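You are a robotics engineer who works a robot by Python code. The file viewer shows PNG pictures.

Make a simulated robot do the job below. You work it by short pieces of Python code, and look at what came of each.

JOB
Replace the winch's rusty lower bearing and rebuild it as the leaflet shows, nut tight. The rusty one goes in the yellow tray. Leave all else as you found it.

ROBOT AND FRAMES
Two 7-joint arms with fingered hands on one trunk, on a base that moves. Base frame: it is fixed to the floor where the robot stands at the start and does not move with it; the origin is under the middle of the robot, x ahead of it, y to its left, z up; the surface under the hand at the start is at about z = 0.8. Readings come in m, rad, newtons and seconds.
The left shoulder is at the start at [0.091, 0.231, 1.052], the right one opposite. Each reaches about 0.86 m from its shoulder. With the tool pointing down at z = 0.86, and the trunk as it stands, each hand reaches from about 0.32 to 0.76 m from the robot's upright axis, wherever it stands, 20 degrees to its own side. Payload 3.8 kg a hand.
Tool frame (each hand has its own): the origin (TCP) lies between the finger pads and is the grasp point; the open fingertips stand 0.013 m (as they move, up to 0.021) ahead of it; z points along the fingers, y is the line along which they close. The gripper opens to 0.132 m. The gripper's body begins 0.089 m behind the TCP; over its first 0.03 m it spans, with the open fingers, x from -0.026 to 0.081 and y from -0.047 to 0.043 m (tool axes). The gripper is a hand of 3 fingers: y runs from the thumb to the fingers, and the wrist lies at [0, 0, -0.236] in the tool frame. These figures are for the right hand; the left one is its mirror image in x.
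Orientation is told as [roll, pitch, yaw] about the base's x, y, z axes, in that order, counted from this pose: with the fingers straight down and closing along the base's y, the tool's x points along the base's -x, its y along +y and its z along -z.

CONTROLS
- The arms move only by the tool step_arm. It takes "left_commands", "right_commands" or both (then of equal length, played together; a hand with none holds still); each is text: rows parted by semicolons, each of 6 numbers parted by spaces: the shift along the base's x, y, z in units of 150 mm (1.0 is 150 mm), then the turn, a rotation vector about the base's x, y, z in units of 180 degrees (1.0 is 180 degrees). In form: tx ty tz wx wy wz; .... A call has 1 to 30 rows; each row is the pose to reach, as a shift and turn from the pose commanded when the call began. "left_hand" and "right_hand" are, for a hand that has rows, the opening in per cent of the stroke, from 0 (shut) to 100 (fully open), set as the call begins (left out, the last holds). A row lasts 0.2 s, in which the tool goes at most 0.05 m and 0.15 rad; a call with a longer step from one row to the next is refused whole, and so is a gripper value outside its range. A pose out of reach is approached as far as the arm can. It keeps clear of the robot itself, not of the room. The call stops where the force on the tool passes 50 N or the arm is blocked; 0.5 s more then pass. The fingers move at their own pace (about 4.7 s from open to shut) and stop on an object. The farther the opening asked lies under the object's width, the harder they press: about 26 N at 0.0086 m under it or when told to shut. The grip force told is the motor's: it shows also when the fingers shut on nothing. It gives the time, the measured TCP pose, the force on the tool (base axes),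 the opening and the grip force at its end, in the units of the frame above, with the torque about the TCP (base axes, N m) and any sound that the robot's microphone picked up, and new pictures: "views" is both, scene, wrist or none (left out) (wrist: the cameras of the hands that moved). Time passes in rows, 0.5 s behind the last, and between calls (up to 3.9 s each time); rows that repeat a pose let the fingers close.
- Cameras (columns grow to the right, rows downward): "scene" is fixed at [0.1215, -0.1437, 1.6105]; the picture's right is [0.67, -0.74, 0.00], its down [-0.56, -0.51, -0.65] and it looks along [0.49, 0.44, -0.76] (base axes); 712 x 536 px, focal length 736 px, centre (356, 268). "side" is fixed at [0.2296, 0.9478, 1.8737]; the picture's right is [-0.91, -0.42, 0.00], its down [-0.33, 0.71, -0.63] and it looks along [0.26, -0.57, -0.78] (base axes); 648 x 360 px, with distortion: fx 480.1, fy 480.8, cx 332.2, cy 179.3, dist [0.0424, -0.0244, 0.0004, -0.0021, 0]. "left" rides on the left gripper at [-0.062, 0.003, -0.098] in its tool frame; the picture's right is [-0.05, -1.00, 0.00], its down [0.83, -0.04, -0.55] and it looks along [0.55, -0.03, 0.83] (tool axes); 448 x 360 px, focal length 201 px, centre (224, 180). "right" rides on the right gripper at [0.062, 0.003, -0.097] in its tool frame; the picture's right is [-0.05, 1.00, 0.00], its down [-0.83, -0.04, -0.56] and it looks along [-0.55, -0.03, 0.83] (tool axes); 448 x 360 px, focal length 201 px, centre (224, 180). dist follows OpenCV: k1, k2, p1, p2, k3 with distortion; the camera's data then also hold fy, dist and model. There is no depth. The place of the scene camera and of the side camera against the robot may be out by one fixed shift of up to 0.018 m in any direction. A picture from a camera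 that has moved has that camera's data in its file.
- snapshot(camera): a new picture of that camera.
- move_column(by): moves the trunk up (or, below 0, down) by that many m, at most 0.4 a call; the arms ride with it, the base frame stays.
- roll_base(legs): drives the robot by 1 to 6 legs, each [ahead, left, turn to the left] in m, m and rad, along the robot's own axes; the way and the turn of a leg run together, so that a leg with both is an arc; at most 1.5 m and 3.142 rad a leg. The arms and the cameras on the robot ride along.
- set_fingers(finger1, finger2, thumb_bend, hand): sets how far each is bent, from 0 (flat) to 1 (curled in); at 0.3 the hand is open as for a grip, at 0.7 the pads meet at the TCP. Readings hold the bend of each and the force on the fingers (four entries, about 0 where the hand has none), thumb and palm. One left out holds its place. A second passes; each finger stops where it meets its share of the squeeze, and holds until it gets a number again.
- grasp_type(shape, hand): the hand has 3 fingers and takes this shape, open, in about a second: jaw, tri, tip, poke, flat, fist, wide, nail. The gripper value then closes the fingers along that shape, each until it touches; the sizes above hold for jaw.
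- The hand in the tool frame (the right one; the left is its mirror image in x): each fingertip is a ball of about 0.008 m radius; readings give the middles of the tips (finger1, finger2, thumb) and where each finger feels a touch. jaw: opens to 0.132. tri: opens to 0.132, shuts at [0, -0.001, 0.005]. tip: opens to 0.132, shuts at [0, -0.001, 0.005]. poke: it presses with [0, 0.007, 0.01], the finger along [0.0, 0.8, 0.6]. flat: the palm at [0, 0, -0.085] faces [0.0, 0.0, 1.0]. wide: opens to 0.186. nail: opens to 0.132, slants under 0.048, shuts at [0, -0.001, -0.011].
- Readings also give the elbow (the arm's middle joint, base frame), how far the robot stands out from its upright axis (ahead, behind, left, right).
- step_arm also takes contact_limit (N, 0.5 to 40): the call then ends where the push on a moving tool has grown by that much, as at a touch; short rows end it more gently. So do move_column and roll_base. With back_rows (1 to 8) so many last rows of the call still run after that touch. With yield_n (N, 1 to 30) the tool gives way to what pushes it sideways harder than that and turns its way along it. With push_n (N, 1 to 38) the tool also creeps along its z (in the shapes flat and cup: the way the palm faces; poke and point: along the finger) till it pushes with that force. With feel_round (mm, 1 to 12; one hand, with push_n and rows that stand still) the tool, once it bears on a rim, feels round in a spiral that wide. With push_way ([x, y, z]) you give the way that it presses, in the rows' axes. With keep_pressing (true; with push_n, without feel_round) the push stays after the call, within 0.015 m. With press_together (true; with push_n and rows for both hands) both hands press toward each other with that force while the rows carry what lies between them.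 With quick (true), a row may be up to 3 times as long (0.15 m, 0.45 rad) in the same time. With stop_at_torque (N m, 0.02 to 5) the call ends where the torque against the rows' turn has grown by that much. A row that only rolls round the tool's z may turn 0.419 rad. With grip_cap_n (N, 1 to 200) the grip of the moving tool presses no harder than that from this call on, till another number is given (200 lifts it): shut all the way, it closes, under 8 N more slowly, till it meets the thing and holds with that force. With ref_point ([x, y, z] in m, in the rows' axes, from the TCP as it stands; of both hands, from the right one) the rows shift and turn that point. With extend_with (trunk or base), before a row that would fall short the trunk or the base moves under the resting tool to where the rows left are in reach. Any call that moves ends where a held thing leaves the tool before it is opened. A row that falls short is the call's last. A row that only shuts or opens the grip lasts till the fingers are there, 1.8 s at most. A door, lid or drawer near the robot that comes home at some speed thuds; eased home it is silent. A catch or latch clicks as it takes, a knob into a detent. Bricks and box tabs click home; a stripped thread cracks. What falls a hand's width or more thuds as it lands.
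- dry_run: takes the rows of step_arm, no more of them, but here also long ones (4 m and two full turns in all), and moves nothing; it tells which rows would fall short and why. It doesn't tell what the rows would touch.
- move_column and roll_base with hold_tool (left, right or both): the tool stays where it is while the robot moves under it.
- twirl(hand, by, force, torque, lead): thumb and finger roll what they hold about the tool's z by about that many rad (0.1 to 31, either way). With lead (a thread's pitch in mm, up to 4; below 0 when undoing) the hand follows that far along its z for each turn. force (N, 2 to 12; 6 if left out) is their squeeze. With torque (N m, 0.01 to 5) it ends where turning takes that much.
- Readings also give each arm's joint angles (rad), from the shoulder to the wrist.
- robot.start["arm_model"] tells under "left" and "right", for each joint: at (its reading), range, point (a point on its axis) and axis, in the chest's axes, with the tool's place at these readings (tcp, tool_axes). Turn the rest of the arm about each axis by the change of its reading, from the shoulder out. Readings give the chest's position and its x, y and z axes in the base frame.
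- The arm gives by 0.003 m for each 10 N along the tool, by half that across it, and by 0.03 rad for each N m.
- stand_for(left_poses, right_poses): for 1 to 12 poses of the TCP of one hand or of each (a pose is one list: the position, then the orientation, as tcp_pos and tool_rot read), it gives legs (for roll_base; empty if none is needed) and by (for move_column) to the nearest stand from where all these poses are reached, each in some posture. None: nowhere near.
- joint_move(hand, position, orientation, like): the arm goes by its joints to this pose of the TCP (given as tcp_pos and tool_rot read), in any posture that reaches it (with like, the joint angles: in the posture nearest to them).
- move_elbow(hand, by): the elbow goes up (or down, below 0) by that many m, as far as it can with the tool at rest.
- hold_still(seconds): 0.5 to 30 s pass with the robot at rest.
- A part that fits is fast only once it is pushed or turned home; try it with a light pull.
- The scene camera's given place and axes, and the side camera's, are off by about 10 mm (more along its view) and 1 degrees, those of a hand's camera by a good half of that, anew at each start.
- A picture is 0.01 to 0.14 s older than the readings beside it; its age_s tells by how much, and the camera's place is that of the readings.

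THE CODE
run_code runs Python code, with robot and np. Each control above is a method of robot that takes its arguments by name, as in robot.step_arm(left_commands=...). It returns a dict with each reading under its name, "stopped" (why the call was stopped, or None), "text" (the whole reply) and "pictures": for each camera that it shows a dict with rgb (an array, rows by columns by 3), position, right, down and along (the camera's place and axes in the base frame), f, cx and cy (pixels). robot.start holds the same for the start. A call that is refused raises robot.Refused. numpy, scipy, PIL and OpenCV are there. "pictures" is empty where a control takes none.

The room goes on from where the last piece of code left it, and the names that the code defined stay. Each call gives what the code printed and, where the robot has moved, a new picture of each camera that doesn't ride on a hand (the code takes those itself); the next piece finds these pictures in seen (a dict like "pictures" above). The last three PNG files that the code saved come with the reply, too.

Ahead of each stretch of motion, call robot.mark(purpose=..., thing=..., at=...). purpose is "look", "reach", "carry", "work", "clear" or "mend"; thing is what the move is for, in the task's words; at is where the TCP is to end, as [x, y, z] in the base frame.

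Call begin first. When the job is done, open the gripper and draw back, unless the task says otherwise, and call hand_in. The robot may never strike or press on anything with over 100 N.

Request:
begin()

```text
The code runs in /workdir/runs/start0.
time: 0.0
left_tcp_pos: [0.4589, 0.3314, 1.1177]
left_tool_rot: [0.0, 0.001, 0.002]
left_contact_force: [-0.3, -0.8, -0.3]
left_moment: [-0.03, 0.01, -0.03]
left_width: 0.1319
left_grip_force: 0.2
left_shape: jaw
left_bend: [0.3, 0.3, 0.3]
left_finger forces: [0.0, 0.1, 0.1, 0.1, 0.0, 0.0]
left_fingertips: [[-0.0115, 0.0741, 0.005], [0.0111, 0.0732, 0.0049], [-0.0005, -0.0758, 0.0044]]
left_joint angles: [2.871, 1.52, -1.73, 1.541, -1.045, 2.011, -0.915]
left_elbow: [0.237, 0.4708, 1.2135]
right_tcp_pos: [0.3678, -0.053, 1.0547]
right_tool_rot: [0.0, 0.001, -0.003]
right_contact_force: [0.2, 0.0, 1.0]
right_moment: [-0.05, -0.01, -0.01]
right_width: 0.1319
right_grip_force: 0.1
right_shape: jaw
right_bend: [0.3, 0.3, 0.3]
right_finger forces: [0.0, 0.1, 0.0, 0.0, 0.0, 0.0]
right_fingertips: [[0.012, 0.0737, 0.0049], [-0.0125, 0.0739, 0.0056], [0.0002, -0.0751, 0.0042]]
right_joint angles: [2.307, 0.859, -0.834, 1.901, 2.089, -2.011, 0.18]
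right_elbow: [0.3896, -0.3159, 1.1499]
trunk travel left (down, up): [-0.332, 0.149]
robot x, y, heading: [-0.0003, -0.0008, 0.003]
stands out: [0.546, 0.281, 0.544, 0.386]
chest position: [0.0506, 0.0003, 1.0324]
chest axes: [[0.8623, 0.0, -0.5064], [0.0, 1.0, 0.0], [0.5064, 0.0, 0.8623]]
at 0 s; pictures: scene, side
```

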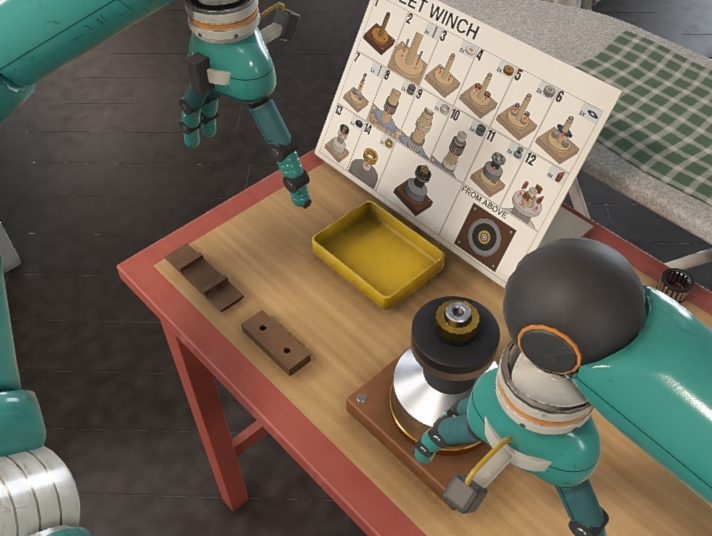

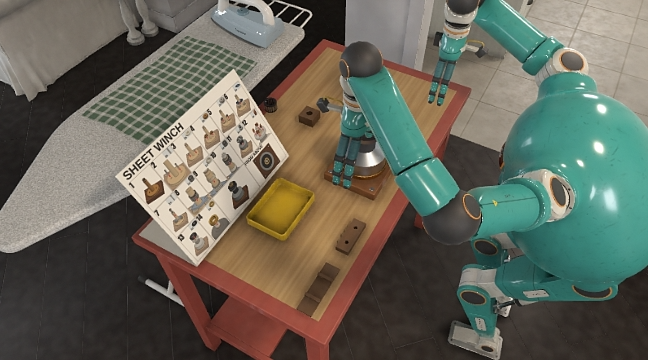

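```python
from PIL import Image
import cv2, os
print(os.getcwd())
print(robot.start.keys())
P={}
for c in ['scene','side','left','right']:
    r=robot.snapshot(camera=c)
    P[c]=r['pictures'][c]
    print(c,{k:v for k,v in P[c].items() if k!='rgb'}, P[c]['rgb'].shape)
def crop(p,box,s,name):
    im=Image.fromarray(p['rgb'] if isinstance(p,dict) else p).crop(box)
    im=im.resize((int(im.width*s),int(im.height*s)),Image.LANCZOS); im.save(name); return im
crop(P['scene'],(300,0,640,300),4,'a.png')
crop(P['left'],(0,0,448,360),2.5,'b.png')
crop(P['right'],(0,0,448,360),2.5,'c.png')
```

```text
/workdir/runs/start0
dict_keys(['stopped', 'text', 'time', 'left_tcp_pos', 'left_tool_rot', 'left_contact_force', 'left_moment', 'left_width', 'left_grip_force', 'left_shape', 'left_bend', 'left_finger forces', 'left_fingertips', 'left_joint angles', 'left_elbow', 'right_tcp_pos', 'right_tool_rot', 'right_contact_force', 'right_moment', 'right_width', 'right_grip_force', 'right_shape', 'right_bend', 'right_finger forces', 'right_fingertips', 'right_joint angles', 'right_elbow', 'trunk travel left (down, up)', 'robot x, y, heading', 'stands out', 'chest position', 'chest axes', 'pictures', 'arm_model'])
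scene {'position': array([ 0.1215, -0.1437,  1.6105]), 'right': array([ 0.6711, -0.7414,  0.    ]), 'down': array([-0.5603, -0.5072, -0.6548]), 'along': array([ 0.4855,  0.4394, -0.7558]), 'f': 736.3, 'cx': 356.0, 'cy': 268.0, 'age_s': 0.062} (536, 712, 3)
side {'position': array([0.2296, 0.9478, 1.8737]), 'right': array([-0.9079, -0.4192,  0.    ]), 'down': array([-0.3263,  0.7068, -0.6277]), 'along': array([ 0.2631, -0.5699, -0.7785]), 'f': 480.1, 'cx': 332.2, 'cy': 179.3, 'fy': 480.8, 'dist': array([ 0.0424, -0.0244,  0.0004, -0.0021,  0.    ]), 'model': 'radial', 'age_s': 0.077} (360, 648, 3)
left {'position': array([0.5218, 0.3352, 1.2155]), 'right': array([ 5.370e-02, -9.986e-01,  7.000e-04]), 'down': array([-0.8309, -0.0443,  0.5548]), 'along': array([-0.554 , -0.0303, -0.832 ]), 'f': 201.0, 'cx': 224.0, 'cy': 180.0, 'age_s': 0.032} (360, 448, 3)
right {'position': array([ 0.3061, -0.0516,  1.1509]), 'right': array([ 5.300e-02,  9.986e-01, -6.000e-04]), 'down': array([ 0.8302, -0.0438,  0.5558]), 'along': array([ 0.5549, -0.03  , -0.8314]), 'f': 201.0, 'cx': 224.0, 'cy': 180.0, 'age_s': 0.047} (360, 448, 3)
at 0 s; pictures: a.png, b.png, c.png
```

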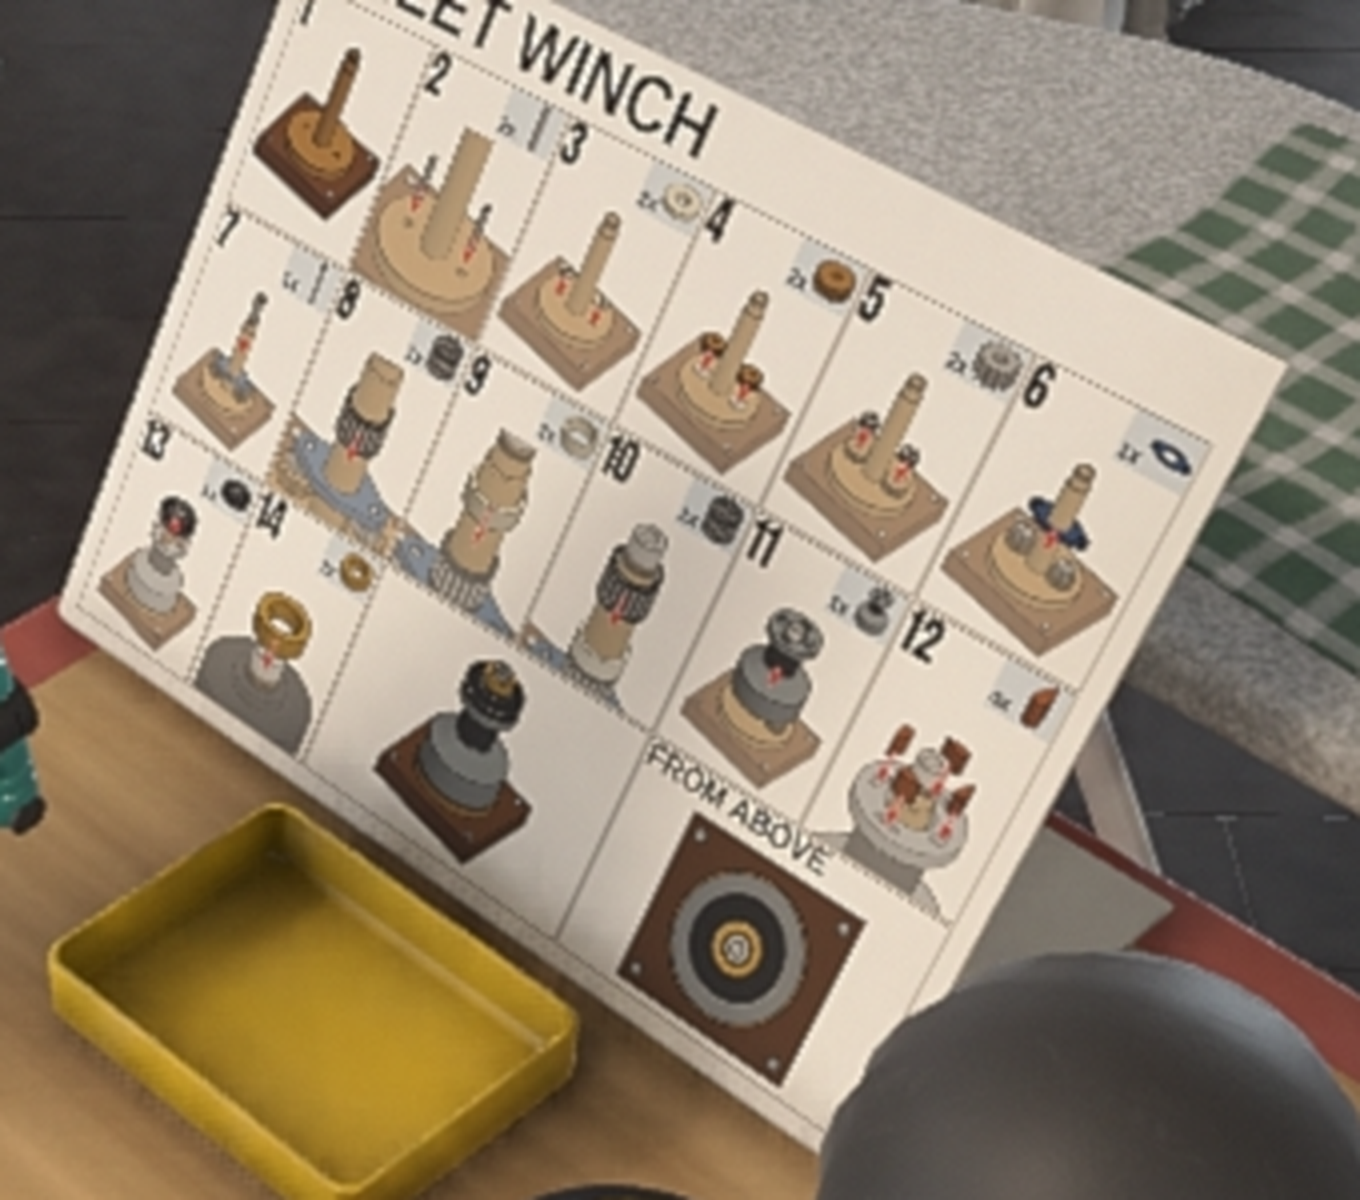

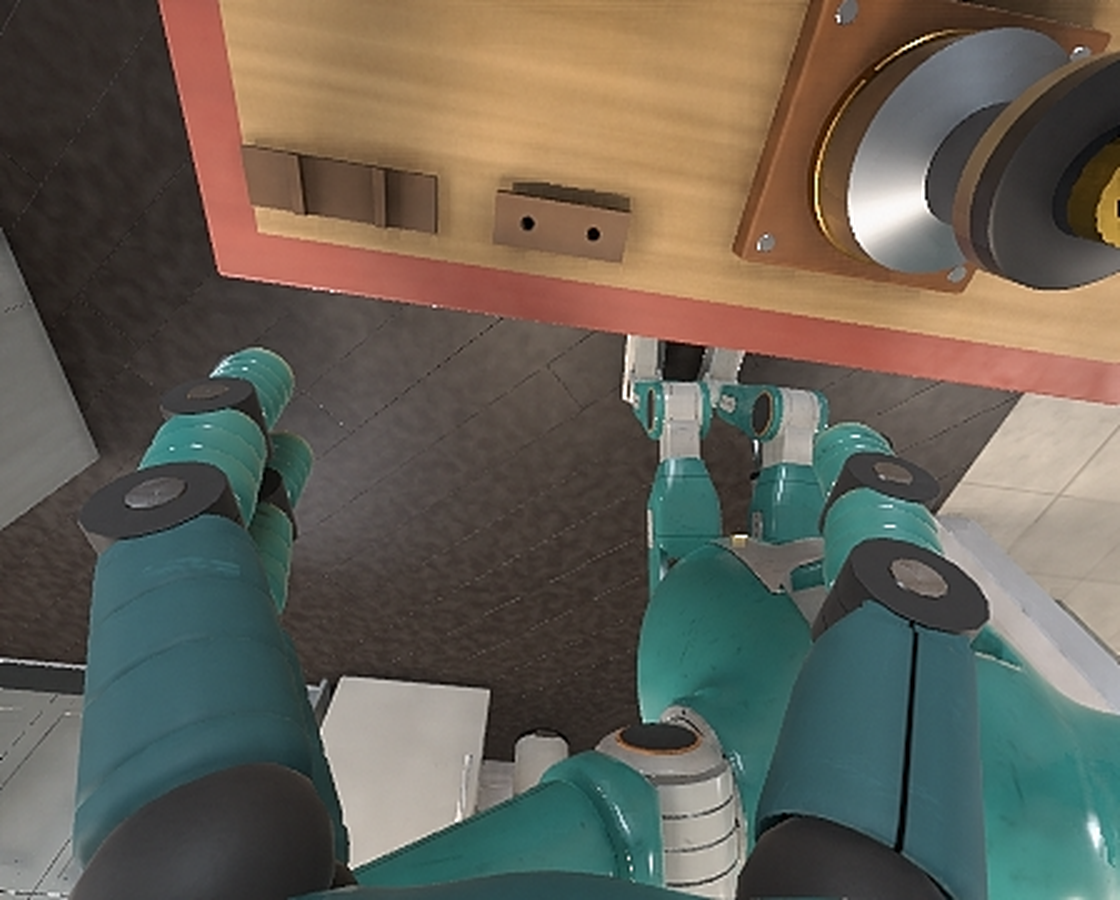

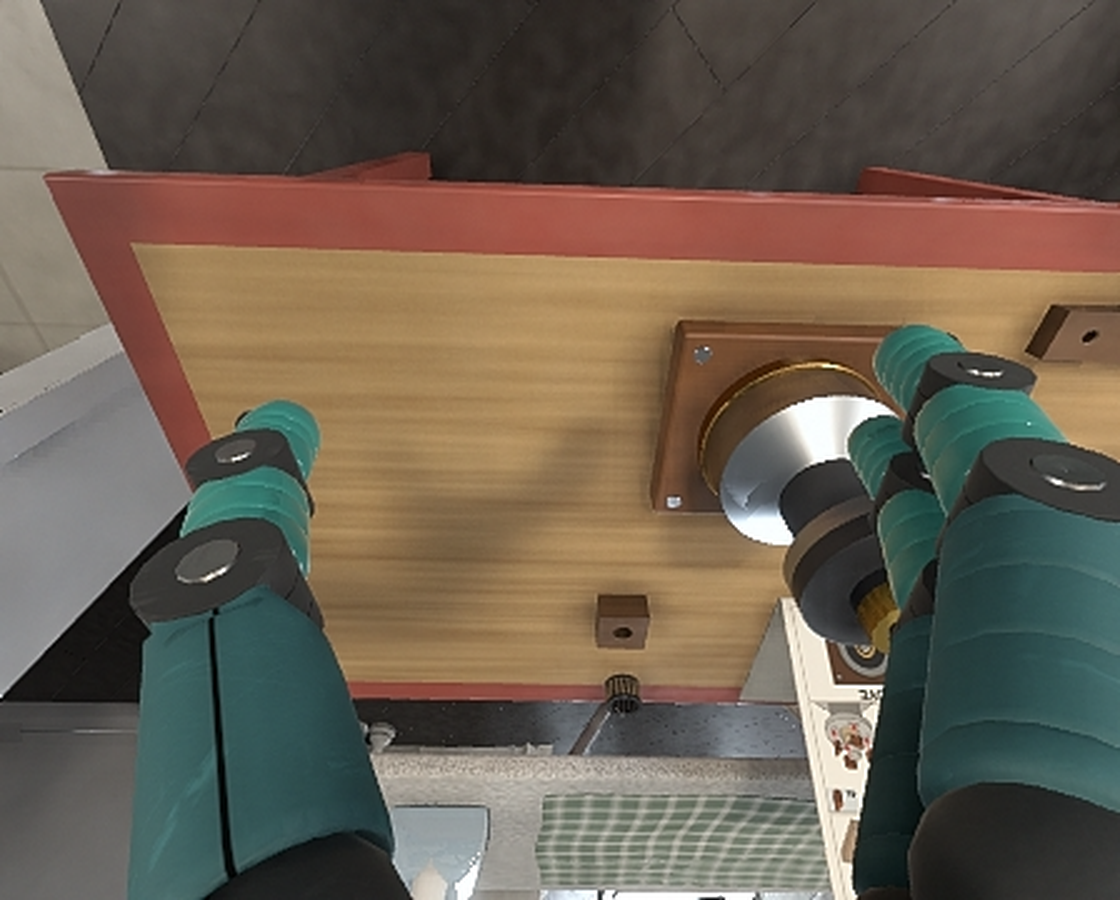

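```python
def avg(cam,n=6):
    ps=[robot.snapshot(camera=cam)['pictures'][cam] for _ in range(n)]
    p=dict(ps[-1]); p['rgb']=np.clip(np.mean([q['rgb'].astype(float) for q in ps],0),0,255).astype(np.uint8); return p
for c in P: P[c]=avg(c,8)
P0=dict(P)
S=P['scene']['rgb']
src=np.float32([[374,-14],[621,91],[507,289],[315,152]])
dst=np.float32([[0,0],[1500,0],[1500,1100],[0,1100]])
H=cv2.getPerspectiveTransform(src,dst)
Image.fromarray(cv2.warpPerspective(S,H,(1500,1100),flags=cv2.INTER_LANCZOS4)).save('a.png')
crop(P['scene'],(330,260,530,520),5,'b.png')
crop(P['side'],(220,60,420,330),5,'c.png')
```

```text
at 0 s; pictures: a.png, b.png, c.png
```

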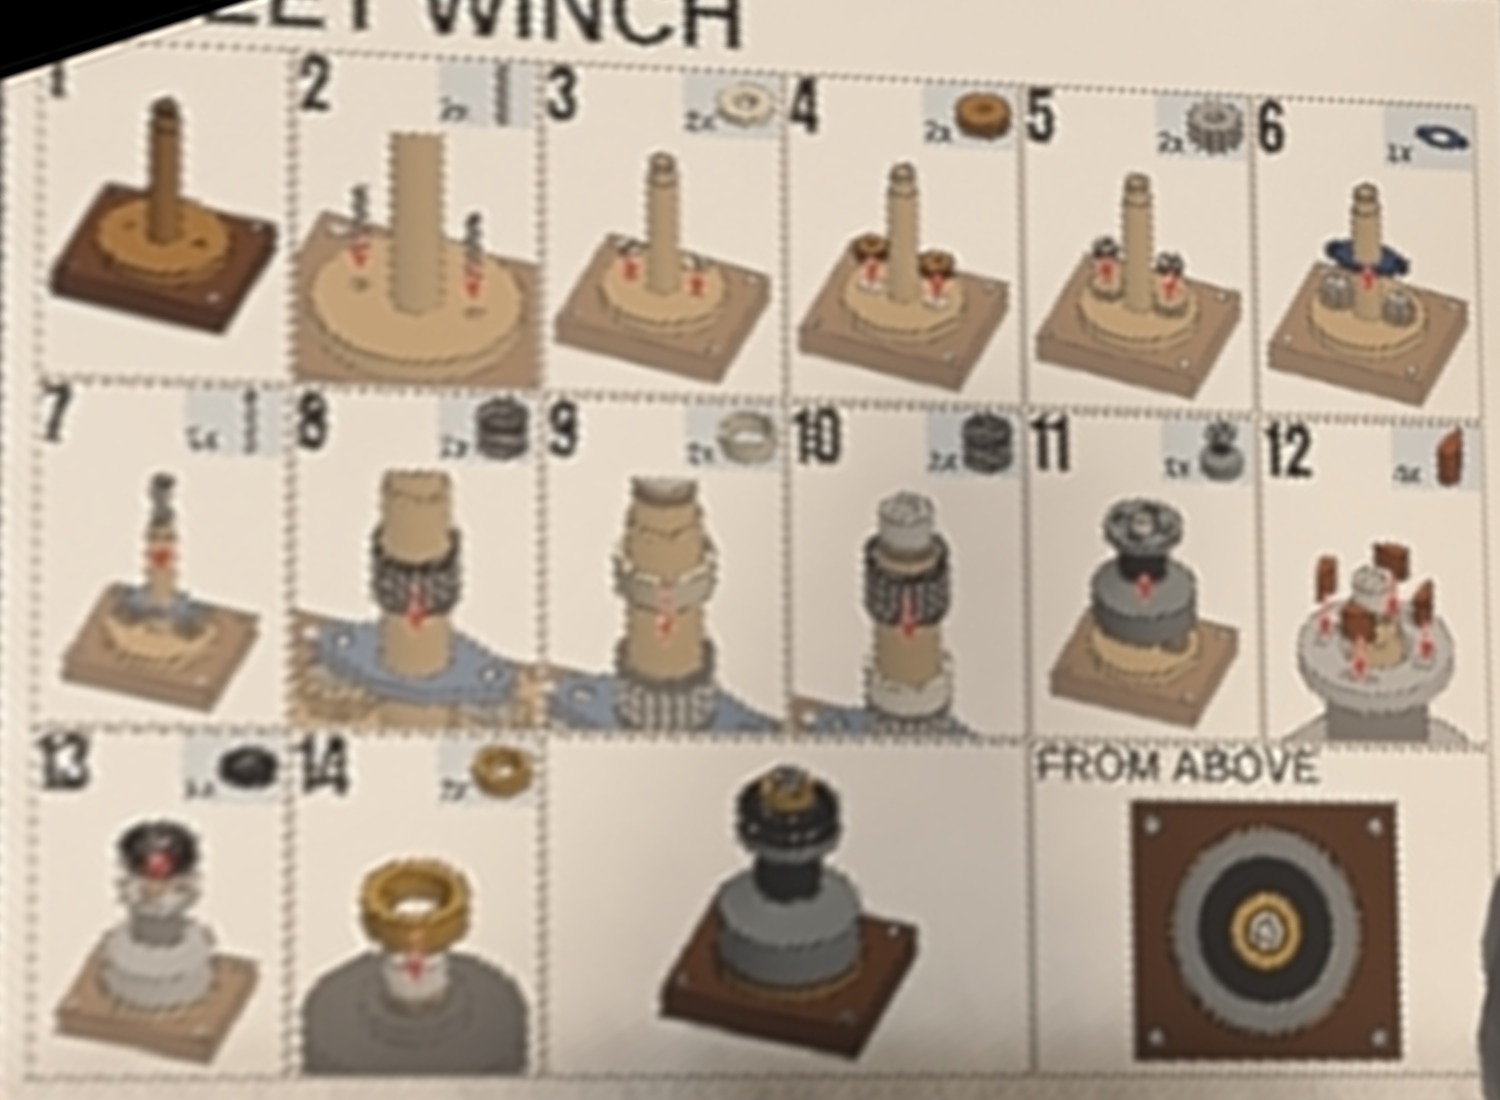

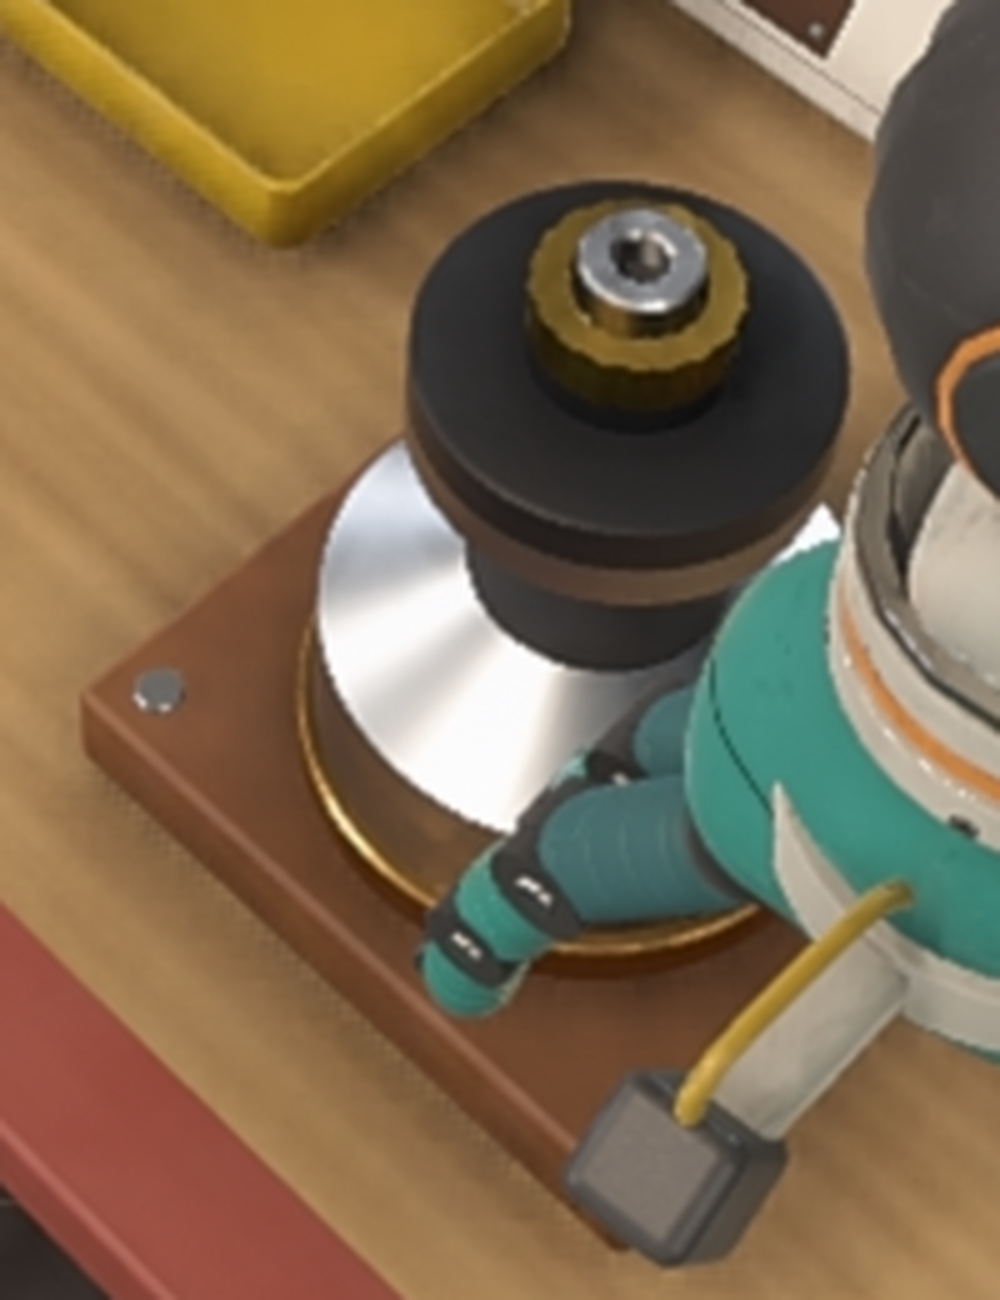

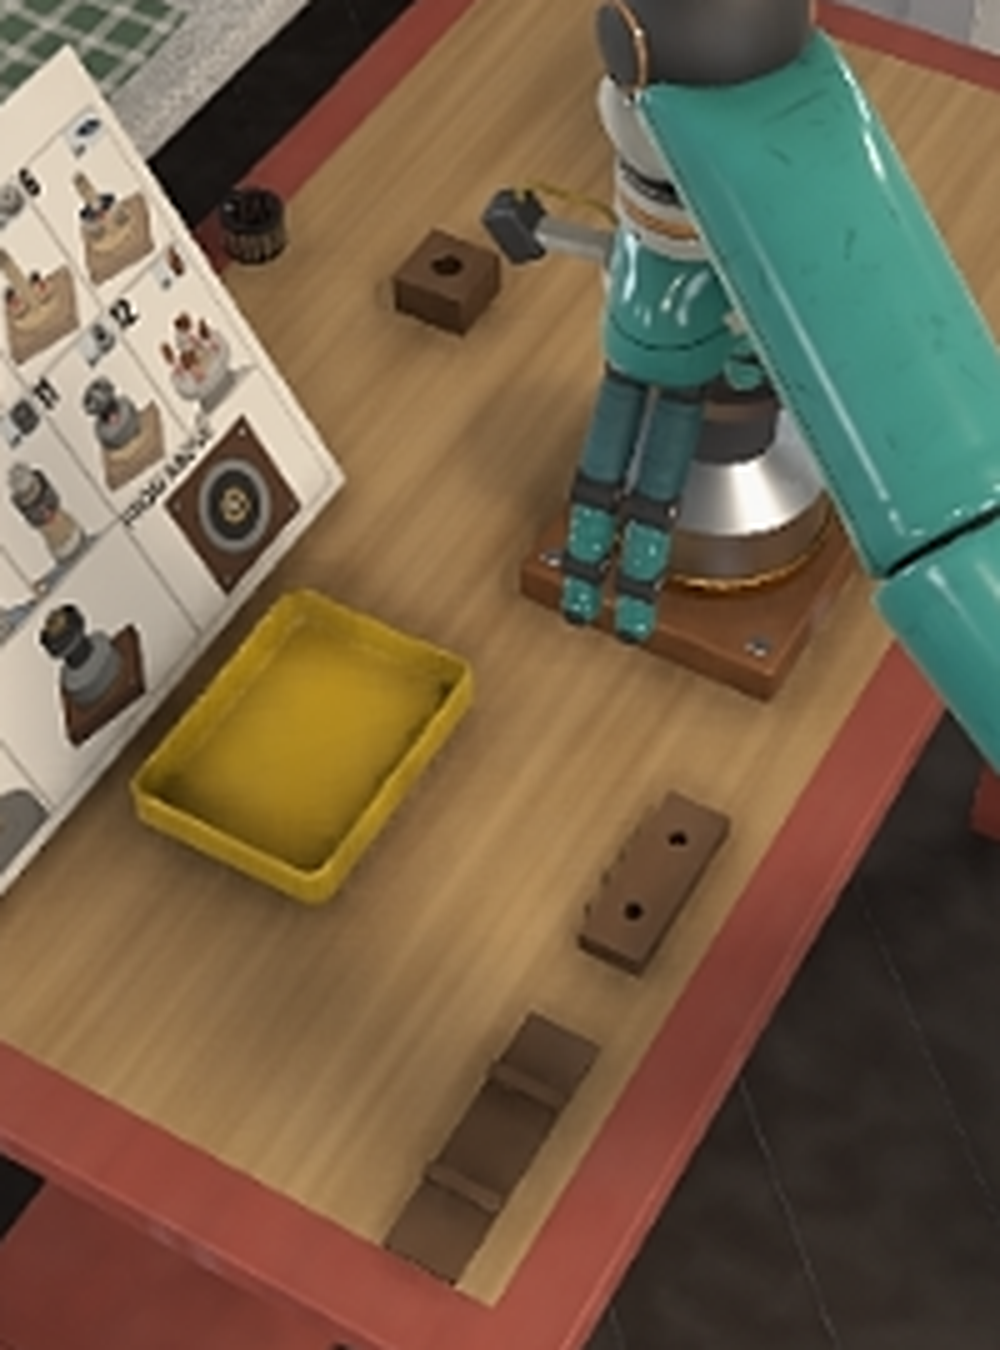

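```python
from scipy.spatial.transform import Rotation as Rot
from scipy.optimize import least_squares
from PIL import ImageDraw
def camR(p):
    R=np.array([p['right'],p['down'],p['along']],float).T
    u,s,vt=np.linalg.svd(R); return u@vt
def proj(p,X):
    X=np.atleast_2d(np.array(X,float)); c=(X-p['position'])@camR(p)
    x=c[:,0]/c[:,2]; y=c[:,1]/c[:,2]
    if 'dist' in p:
        k1,k2,p1,p2,k3=p['dist']; r2=x*x+y*y; k=1+k1*r2+k2*r2**2+k3*r2**3
        x,y=x*k+2*p1*x*y+p2*(r2+2*x*x), y*k+p1*(r2+2*y*y)+2*p2*x*y
    return np.stack([p['cx']+p['f']*x,p['cy']+p.get('fy',p['f'])*y],1)
def ray(p,uv):
    K=np.array([[p['f'],0,p['cx']],[0,p.get('fy',p['f']),p['cy']],[0,0,1]])
    xy=cv2.undistortPoints(np.array([[uv]],float),K,np.array(p.get('dist',np.zeros(5)),float))[0,0]
    d=camR(p)@np.array([xy[0],xy[1],1]); return np.array(p['position'],float),d/np.linalg.norm(d)
def onz(p,uv,z):
    o,d=ray(p,uv); return o+d*(z-o[2])/d[2]
def tri(obs):
    A=np.zeros((3,3));b=np.zeros(3)
    for p,uv in obs:
        o,d=ray(p,uv); M=np.eye(3)-np.outer(d,d); A+=M;b+=M@o
    X=np.linalg.solve(A,b)
    return X,[np.round(proj(p,X)[0]-uv,1) for p,uv in obs]
def gcrop(p,box,s,name=None,step=10,pts=None):
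    im=Image.fromarray(p['rgb']).crop(box); im=im.resize((int(im.width*s),int(im.height*s)),Image.BICUBIC)
    d=ImageDraw.Draw(im)
    for x in range((box[0]+step-1)//step*step,box[2],step):
        d.line([((x-box[0])*s,0),((x-box[0])*s,8)],fill=(0,255,255)); d.text(((x-box[0])*s+2,8),str(x),fill=(0,255,255))
        for y in range((box[1]+step-1)//step*step,box[3],step):
            X,Y=(x-box[0])*s,(y-box[1])*s; d.line([(X-2,Y),(X+2,Y)],fill=(0,255,255)); d.line([(X,Y-2),(X,Y+2)],fill=(0,255,255))
    for y in range((box[1]+step-1)//step*step,box[3],step):
        d.text((2,(y-box[1])*s-5),str(y),fill=(0,255,255))
    if pts is not None:
        for u,v in pts:
            X,Y=(u-box[0])*s,(v-box[1])*s; d.ellipse([X-1,Y-1,X+1,Y+1],fill=(255,0,0))
    if name: im.save(name)
    return im
def sheet(ims,name,cols=3):
    w=max(i.width for i in ims);h=max(i.height for i in ims);rows=(len(ims)+cols-1)//cols
    o=Image.new('RGB',(w*cols,h*rows))
    for k,i in enumerate(ims): o.paste(i,(w*(k%cols),h*(k//cols)))
    o.save(name)
np.set_printoptions(precision=4,suppress=True,linewidth=160)
gcrop(P['scene'],(230,280,510,450),5,'a.png',20)
gcrop(P['left'],(180,0,448,140),5,'b.png',20)
gcrop(P['right'],(220,100,448,300),6,'c.png',20)
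```

```text
at 0 s; pictures: a.png, b.png, c.png
```

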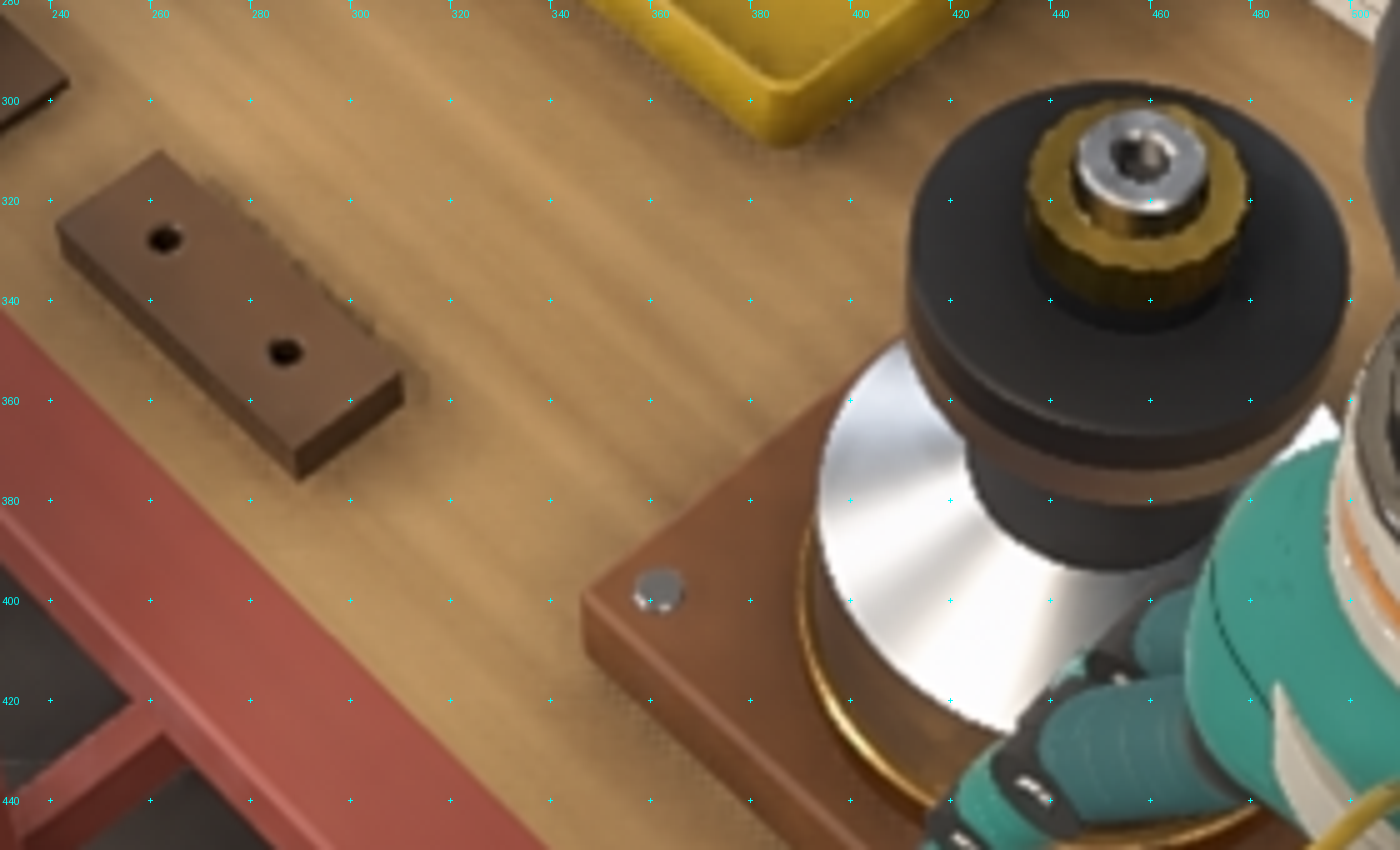

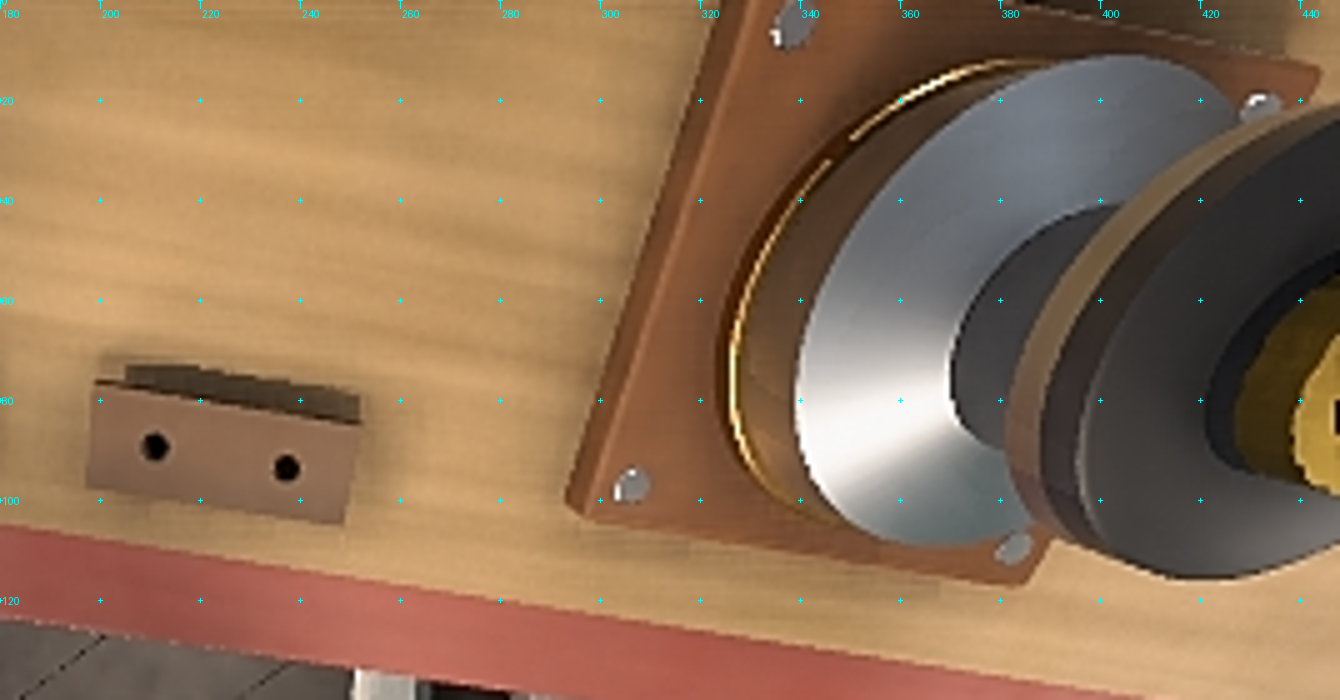

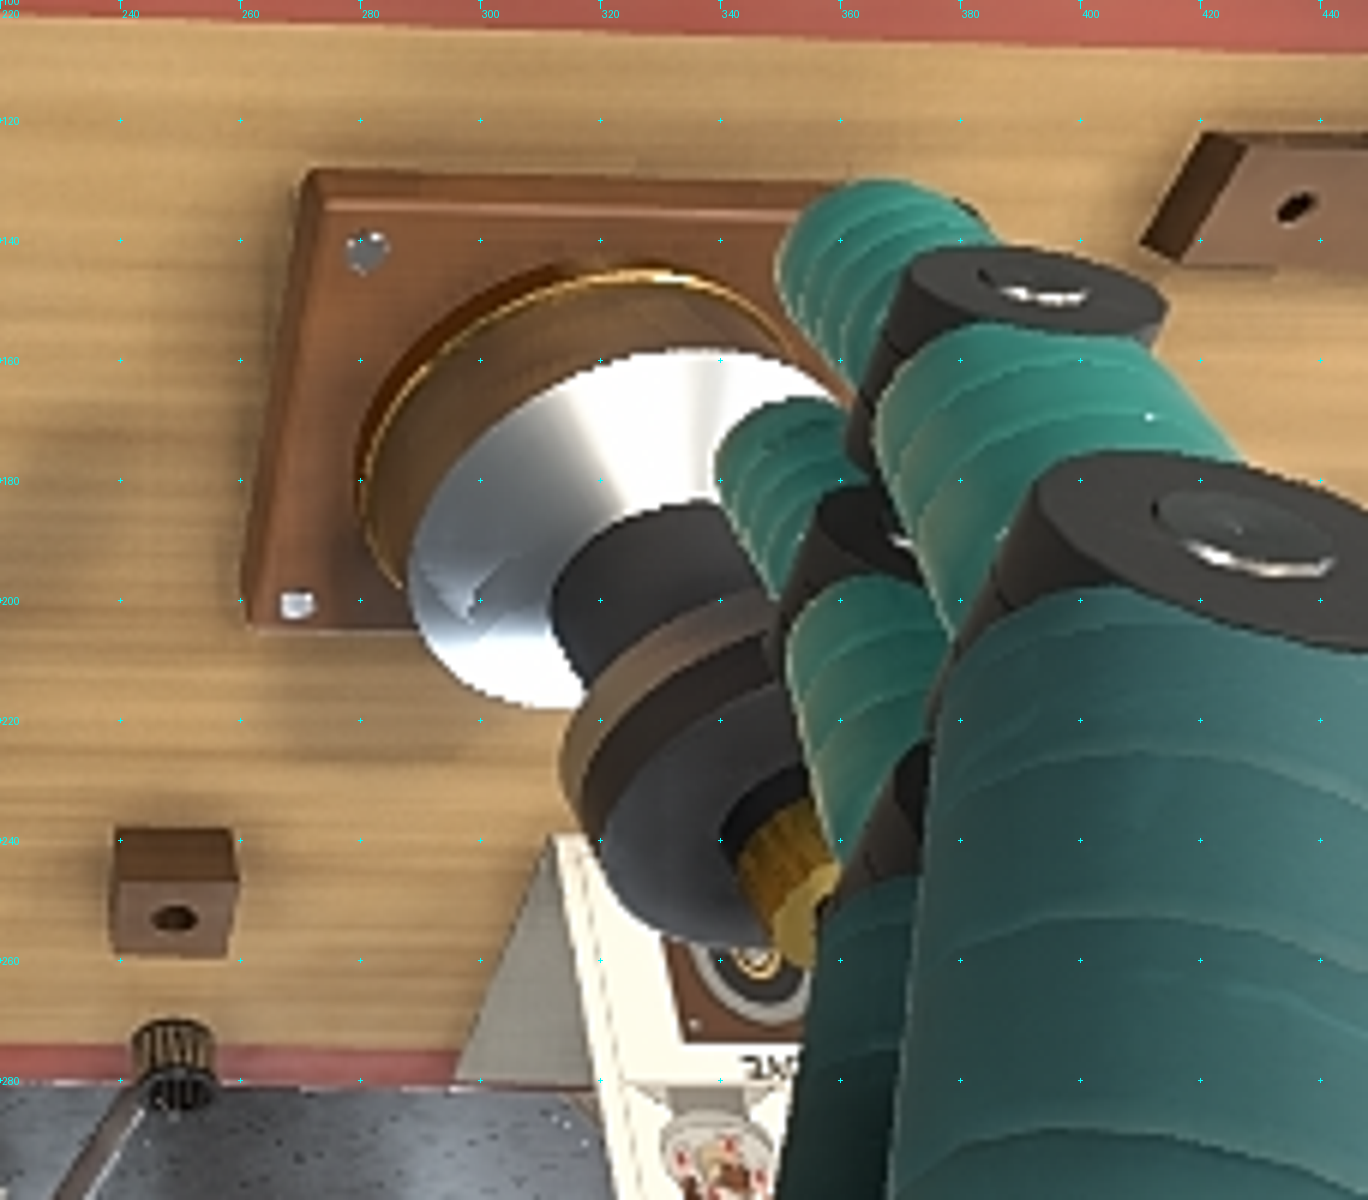

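```python
gcrop(P['side'],(240,80,420,350),5,'a.png',20)
sheet([gcrop(P['scene'],(105,230,185,300),6),gcrop(P['scene'],(632,250,712,320),6),gcrop(P['left'],(70,50,150,120),6),gcrop(P['right'],(0,50,80,120),6),gcrop(P['side'],(410,50,490,120),6),gcrop(P['side'],(290,20,370,90),6)],'b.png')
sheet([gcrop(P['scene'],(165,90,245,160),6),gcrop(P['scene'],(260,150,340,220),6),gcrop(P['scene'],(400,410,480,480),6),gcrop(P['scene'],(480,240,560,310),6),gcrop(P['side'],(160,220,240,290),6),gcrop(P['side'],(200,50,280,120),6)],'c.png')
```

```text
at 0 s; pictures: a.png, b.png, c.png
```

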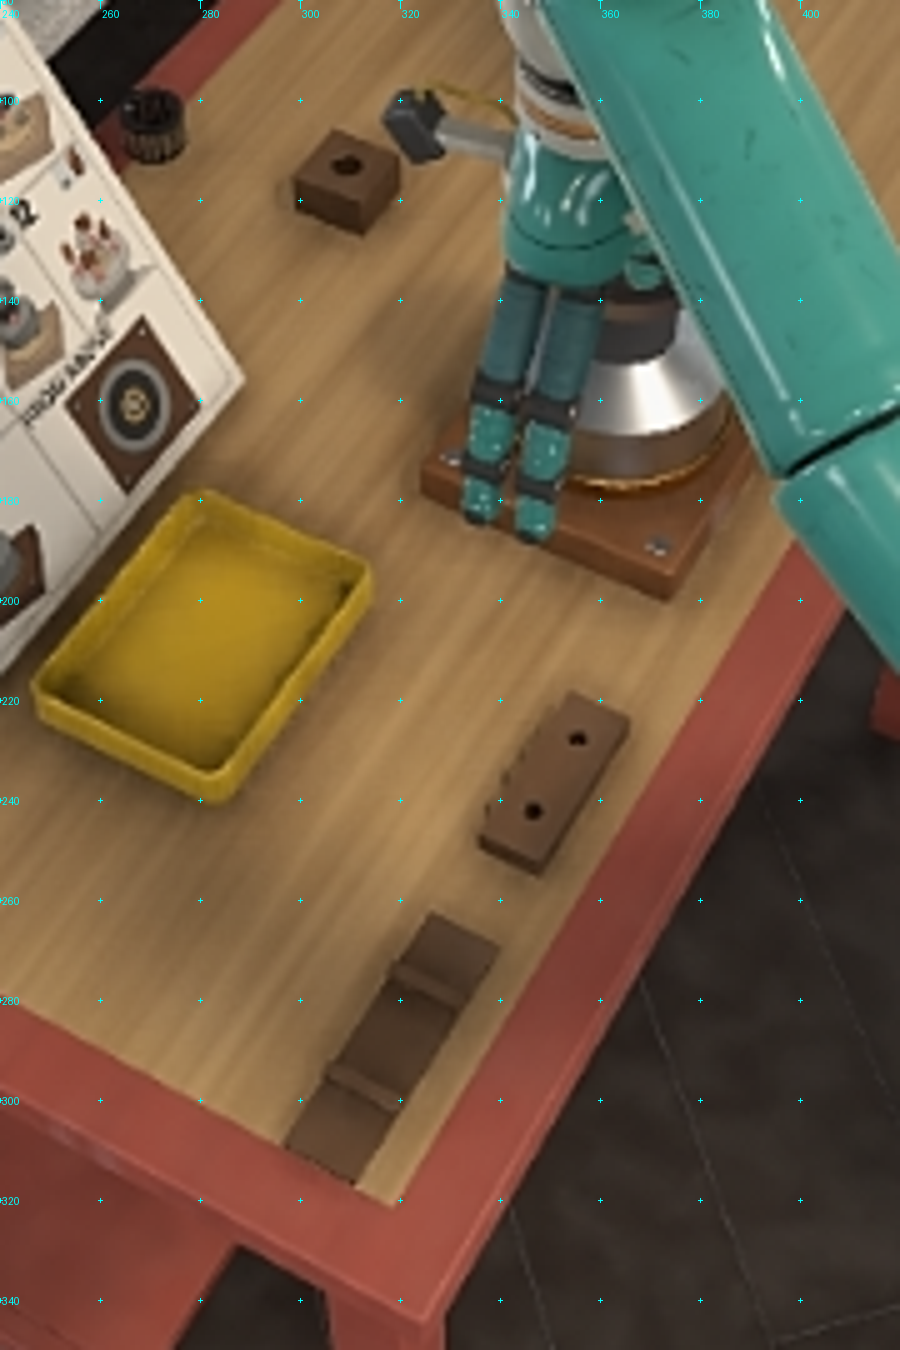

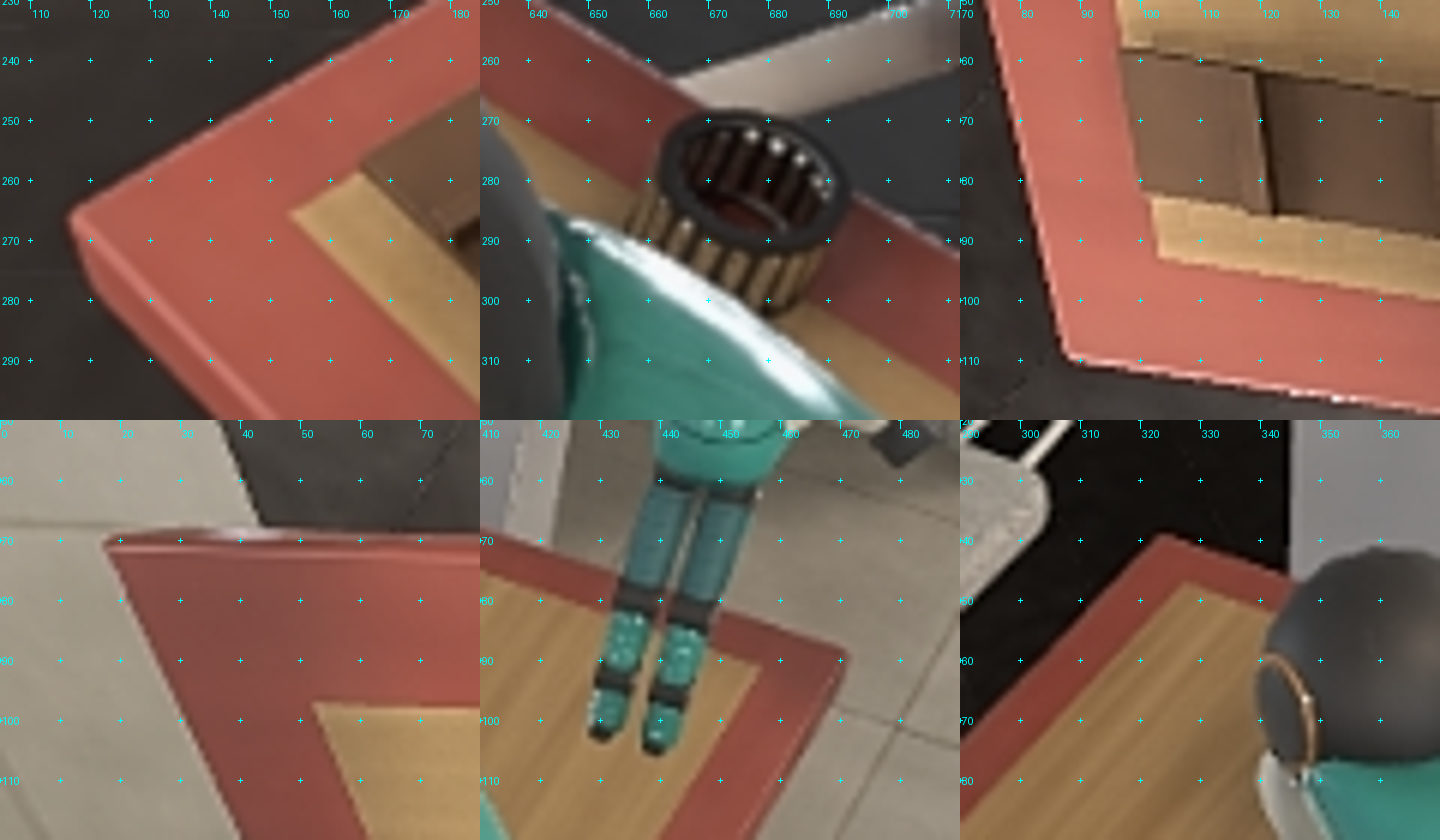

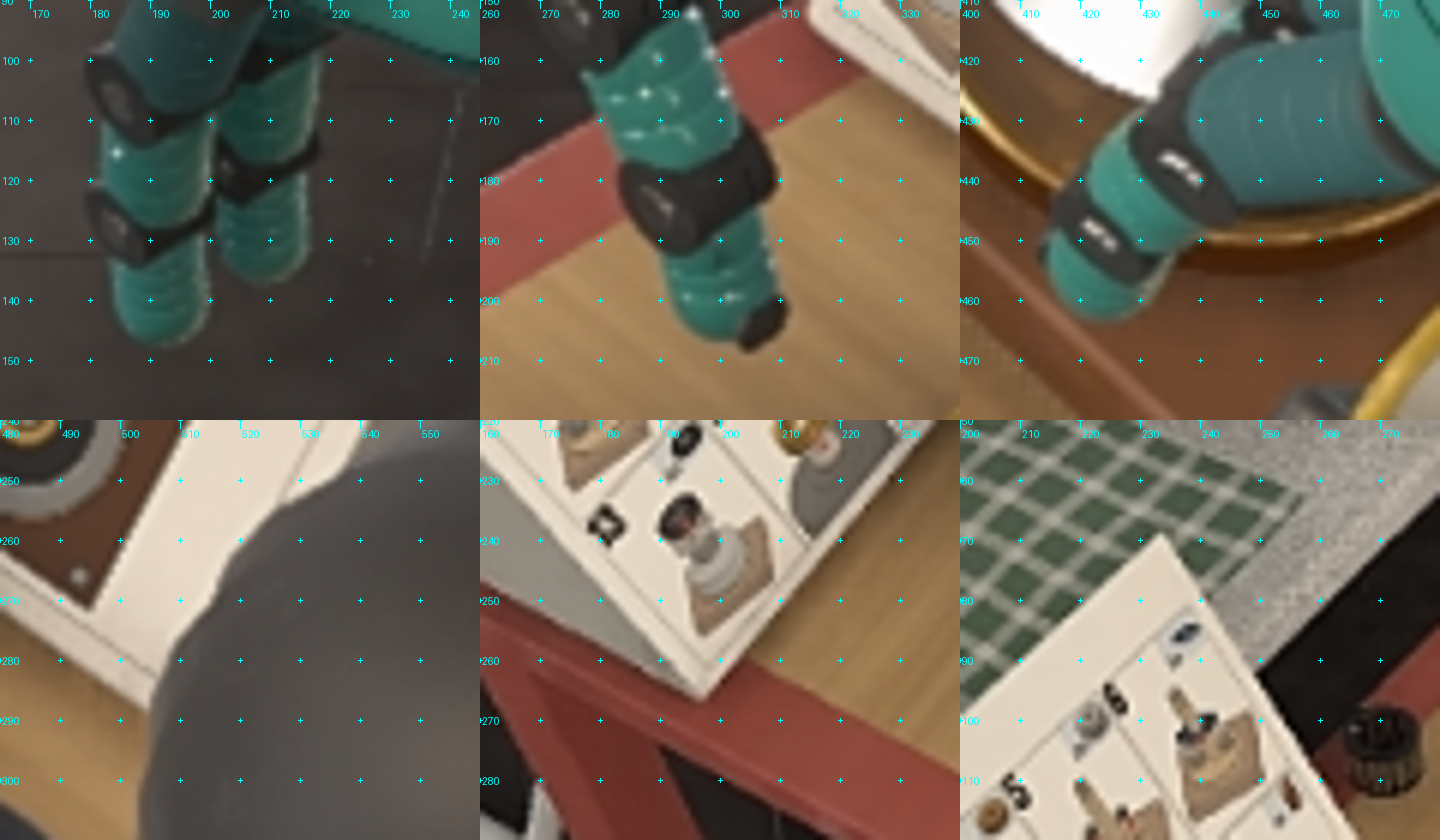

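```python
R0=np.diag([-1.,1,-1])
def toolR(rpy): return Rot.from_euler('xyz',rpy).as_matrix()@R0
def tips(r,h): return np.array(r[h+'_tcp_pos'])+np.array(r[h+'_fingertips'])@toolR(r[h+'_tool_rot']).T
st=robot.start
for c in P0: P0[c]['name']=c
TL,TR=tips(st,'left'),tips(st,'right')
print(proj(P0['scene'],TL),proj(P0['scene'],TR),proj(P0['side'],TL),proj(P0['side'],TR),proj(P0['left'],TL),proj(P0['right'],TR),sep='\n')
sc,si,le,ri=[P0[c] for c in ['scene','side','left','right']]
OBS={'h1':[(sc,(262.9,327.8)),(le,(211.1,89.4)),(si,(346.8,242.2))],
'h2':[(sc,(287,350.5)),(le,(237.4,93.7)),(si,(355.6,227.7)),(ri,(435.9,134.4))],
'bA':[(sc,(361.8,397.6)),(le,(306.6,96.9)),(si,(371.4,189.1))],
'bB':[(le,(338.6,4.5)),(si,(330.3,171.2))],
'bC':[(le,(382.7,109.5)),(ri,(281.1,141.9))],
'bD':[(le,(432,21.5)),(ri,(269.4,200.8))],
'cube':[(ri,(249,252.8)),(si,(309.4,113))],
'tNL':[(sc,(153,265.5)),(le,(103.2,92.5)),(si,(318.6,321.2))],
'tNR':[(ri,(52,97)),(si,(457.2,91))],
'newb':[(sc,(677.8,280)),(ri,(249.3,281.3)),(si,(270.2,102.3))],
'lTR':[(sc,(621.5,91)),(si,(233.3,68.8))],
'lBR':[(si,(289,155.6)),(ri,(312.3,239.2))],
'lBL':[(si,(196.8,266.5)),(sc,(314.5,153))]}
for k,o in OBS.items(): print(k,*tri(o))
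sheet([gcrop(le,(70,125,150,205),6,pts=proj(le,TL)),gcrop(le,(310,150,390,230),6,pts=proj(le,TL)),gcrop(ri,(70,140,150,220),6,pts=proj(ri,TR)),gcrop(ri,(320,120,400,200),6,pts=proj(ri,TR))],'a.png',2)
```

```text
[[193.9698 129.5086]
 [177.8364 139.8609]
 [284.781  199.6863]]
[[398.8039 451.918 ]
 [417.2844 432.4695]
 [561.5851 564.1679]]
[[336.5904 187.2127]
 [347.0805 190.5804]
 [369.5126 139.3525]]
[[441.6215 107.4962]
 [432.1167 104.9546]
 [453.7542  71.3967]]
[[ 92.8453 148.9037]
 [105.5303 182.5253]
 [349.4072 177.6047]]
[[361.4751 147.157 ]
 [348.025  183.2933]
 [101.3461 177.346 ]]
h1 [0.4636 0.347  0.8191] [array([-7.8, -1.5]), array([ 4.5, -5. ]), array([0.8, 0.3])]
h2 [0.4572 0.2991 0.8214] [array([-10.5,  -2.2]), array([ 4.4, -3.7]), array([1.7, 0.8]), array([-4.5,  3.3])]
bA [0.465  0.1727 0.8312] [array([-9.1, -0.1]), array([ 7.2, -6.5]), array([1.4, 1. ])]
bB [0.5771 0.1958 0.8821] [array([-0.9, -4.5]), array([ 1.8, -0.3])]
bC [0.4423 0.0372 0.8369] [array([ 1.3, -0.9]), array([ 0.7, -1.2])]
bD [0.5697 0.0266 0.8364] [array([ 1.3, -0.9]), array([ 0.3, -0.6])]
cube [ 0.7495 -0.0151  0.8354] [array([-1.2,  2.9]), array([0.8, 2.4])]
tNL [0.4423 0.5562 0.8028] [array([-5.2, -1.5]), array([ 1.9, -3.7]), array([ 1. , -0.5])]
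tNR [ 0.359  -0.3007  0.8475] [array([1.1, 3.9]), array([1.4, 0.7])]
newb [ 0.8999 -0.022   0.8245] [array([-11.5,   0.1]), array([-4.8,  2.7]), array([-0.9,  0.4])]
lTR [0.8998 0.1232 1.0664] [array([-2. ,  2.2]), array([-0.6, -1.2])]
lBR [0.7345 0.1491 0.8121] [array([1.2, 2.3]), array([-0.9,  2.9])]
lBL [0.786  0.5543 0.7961] [array([-0.5, -0.6]), array([-0.8,  0.8])]
at 0 s; pictures: a.png
```

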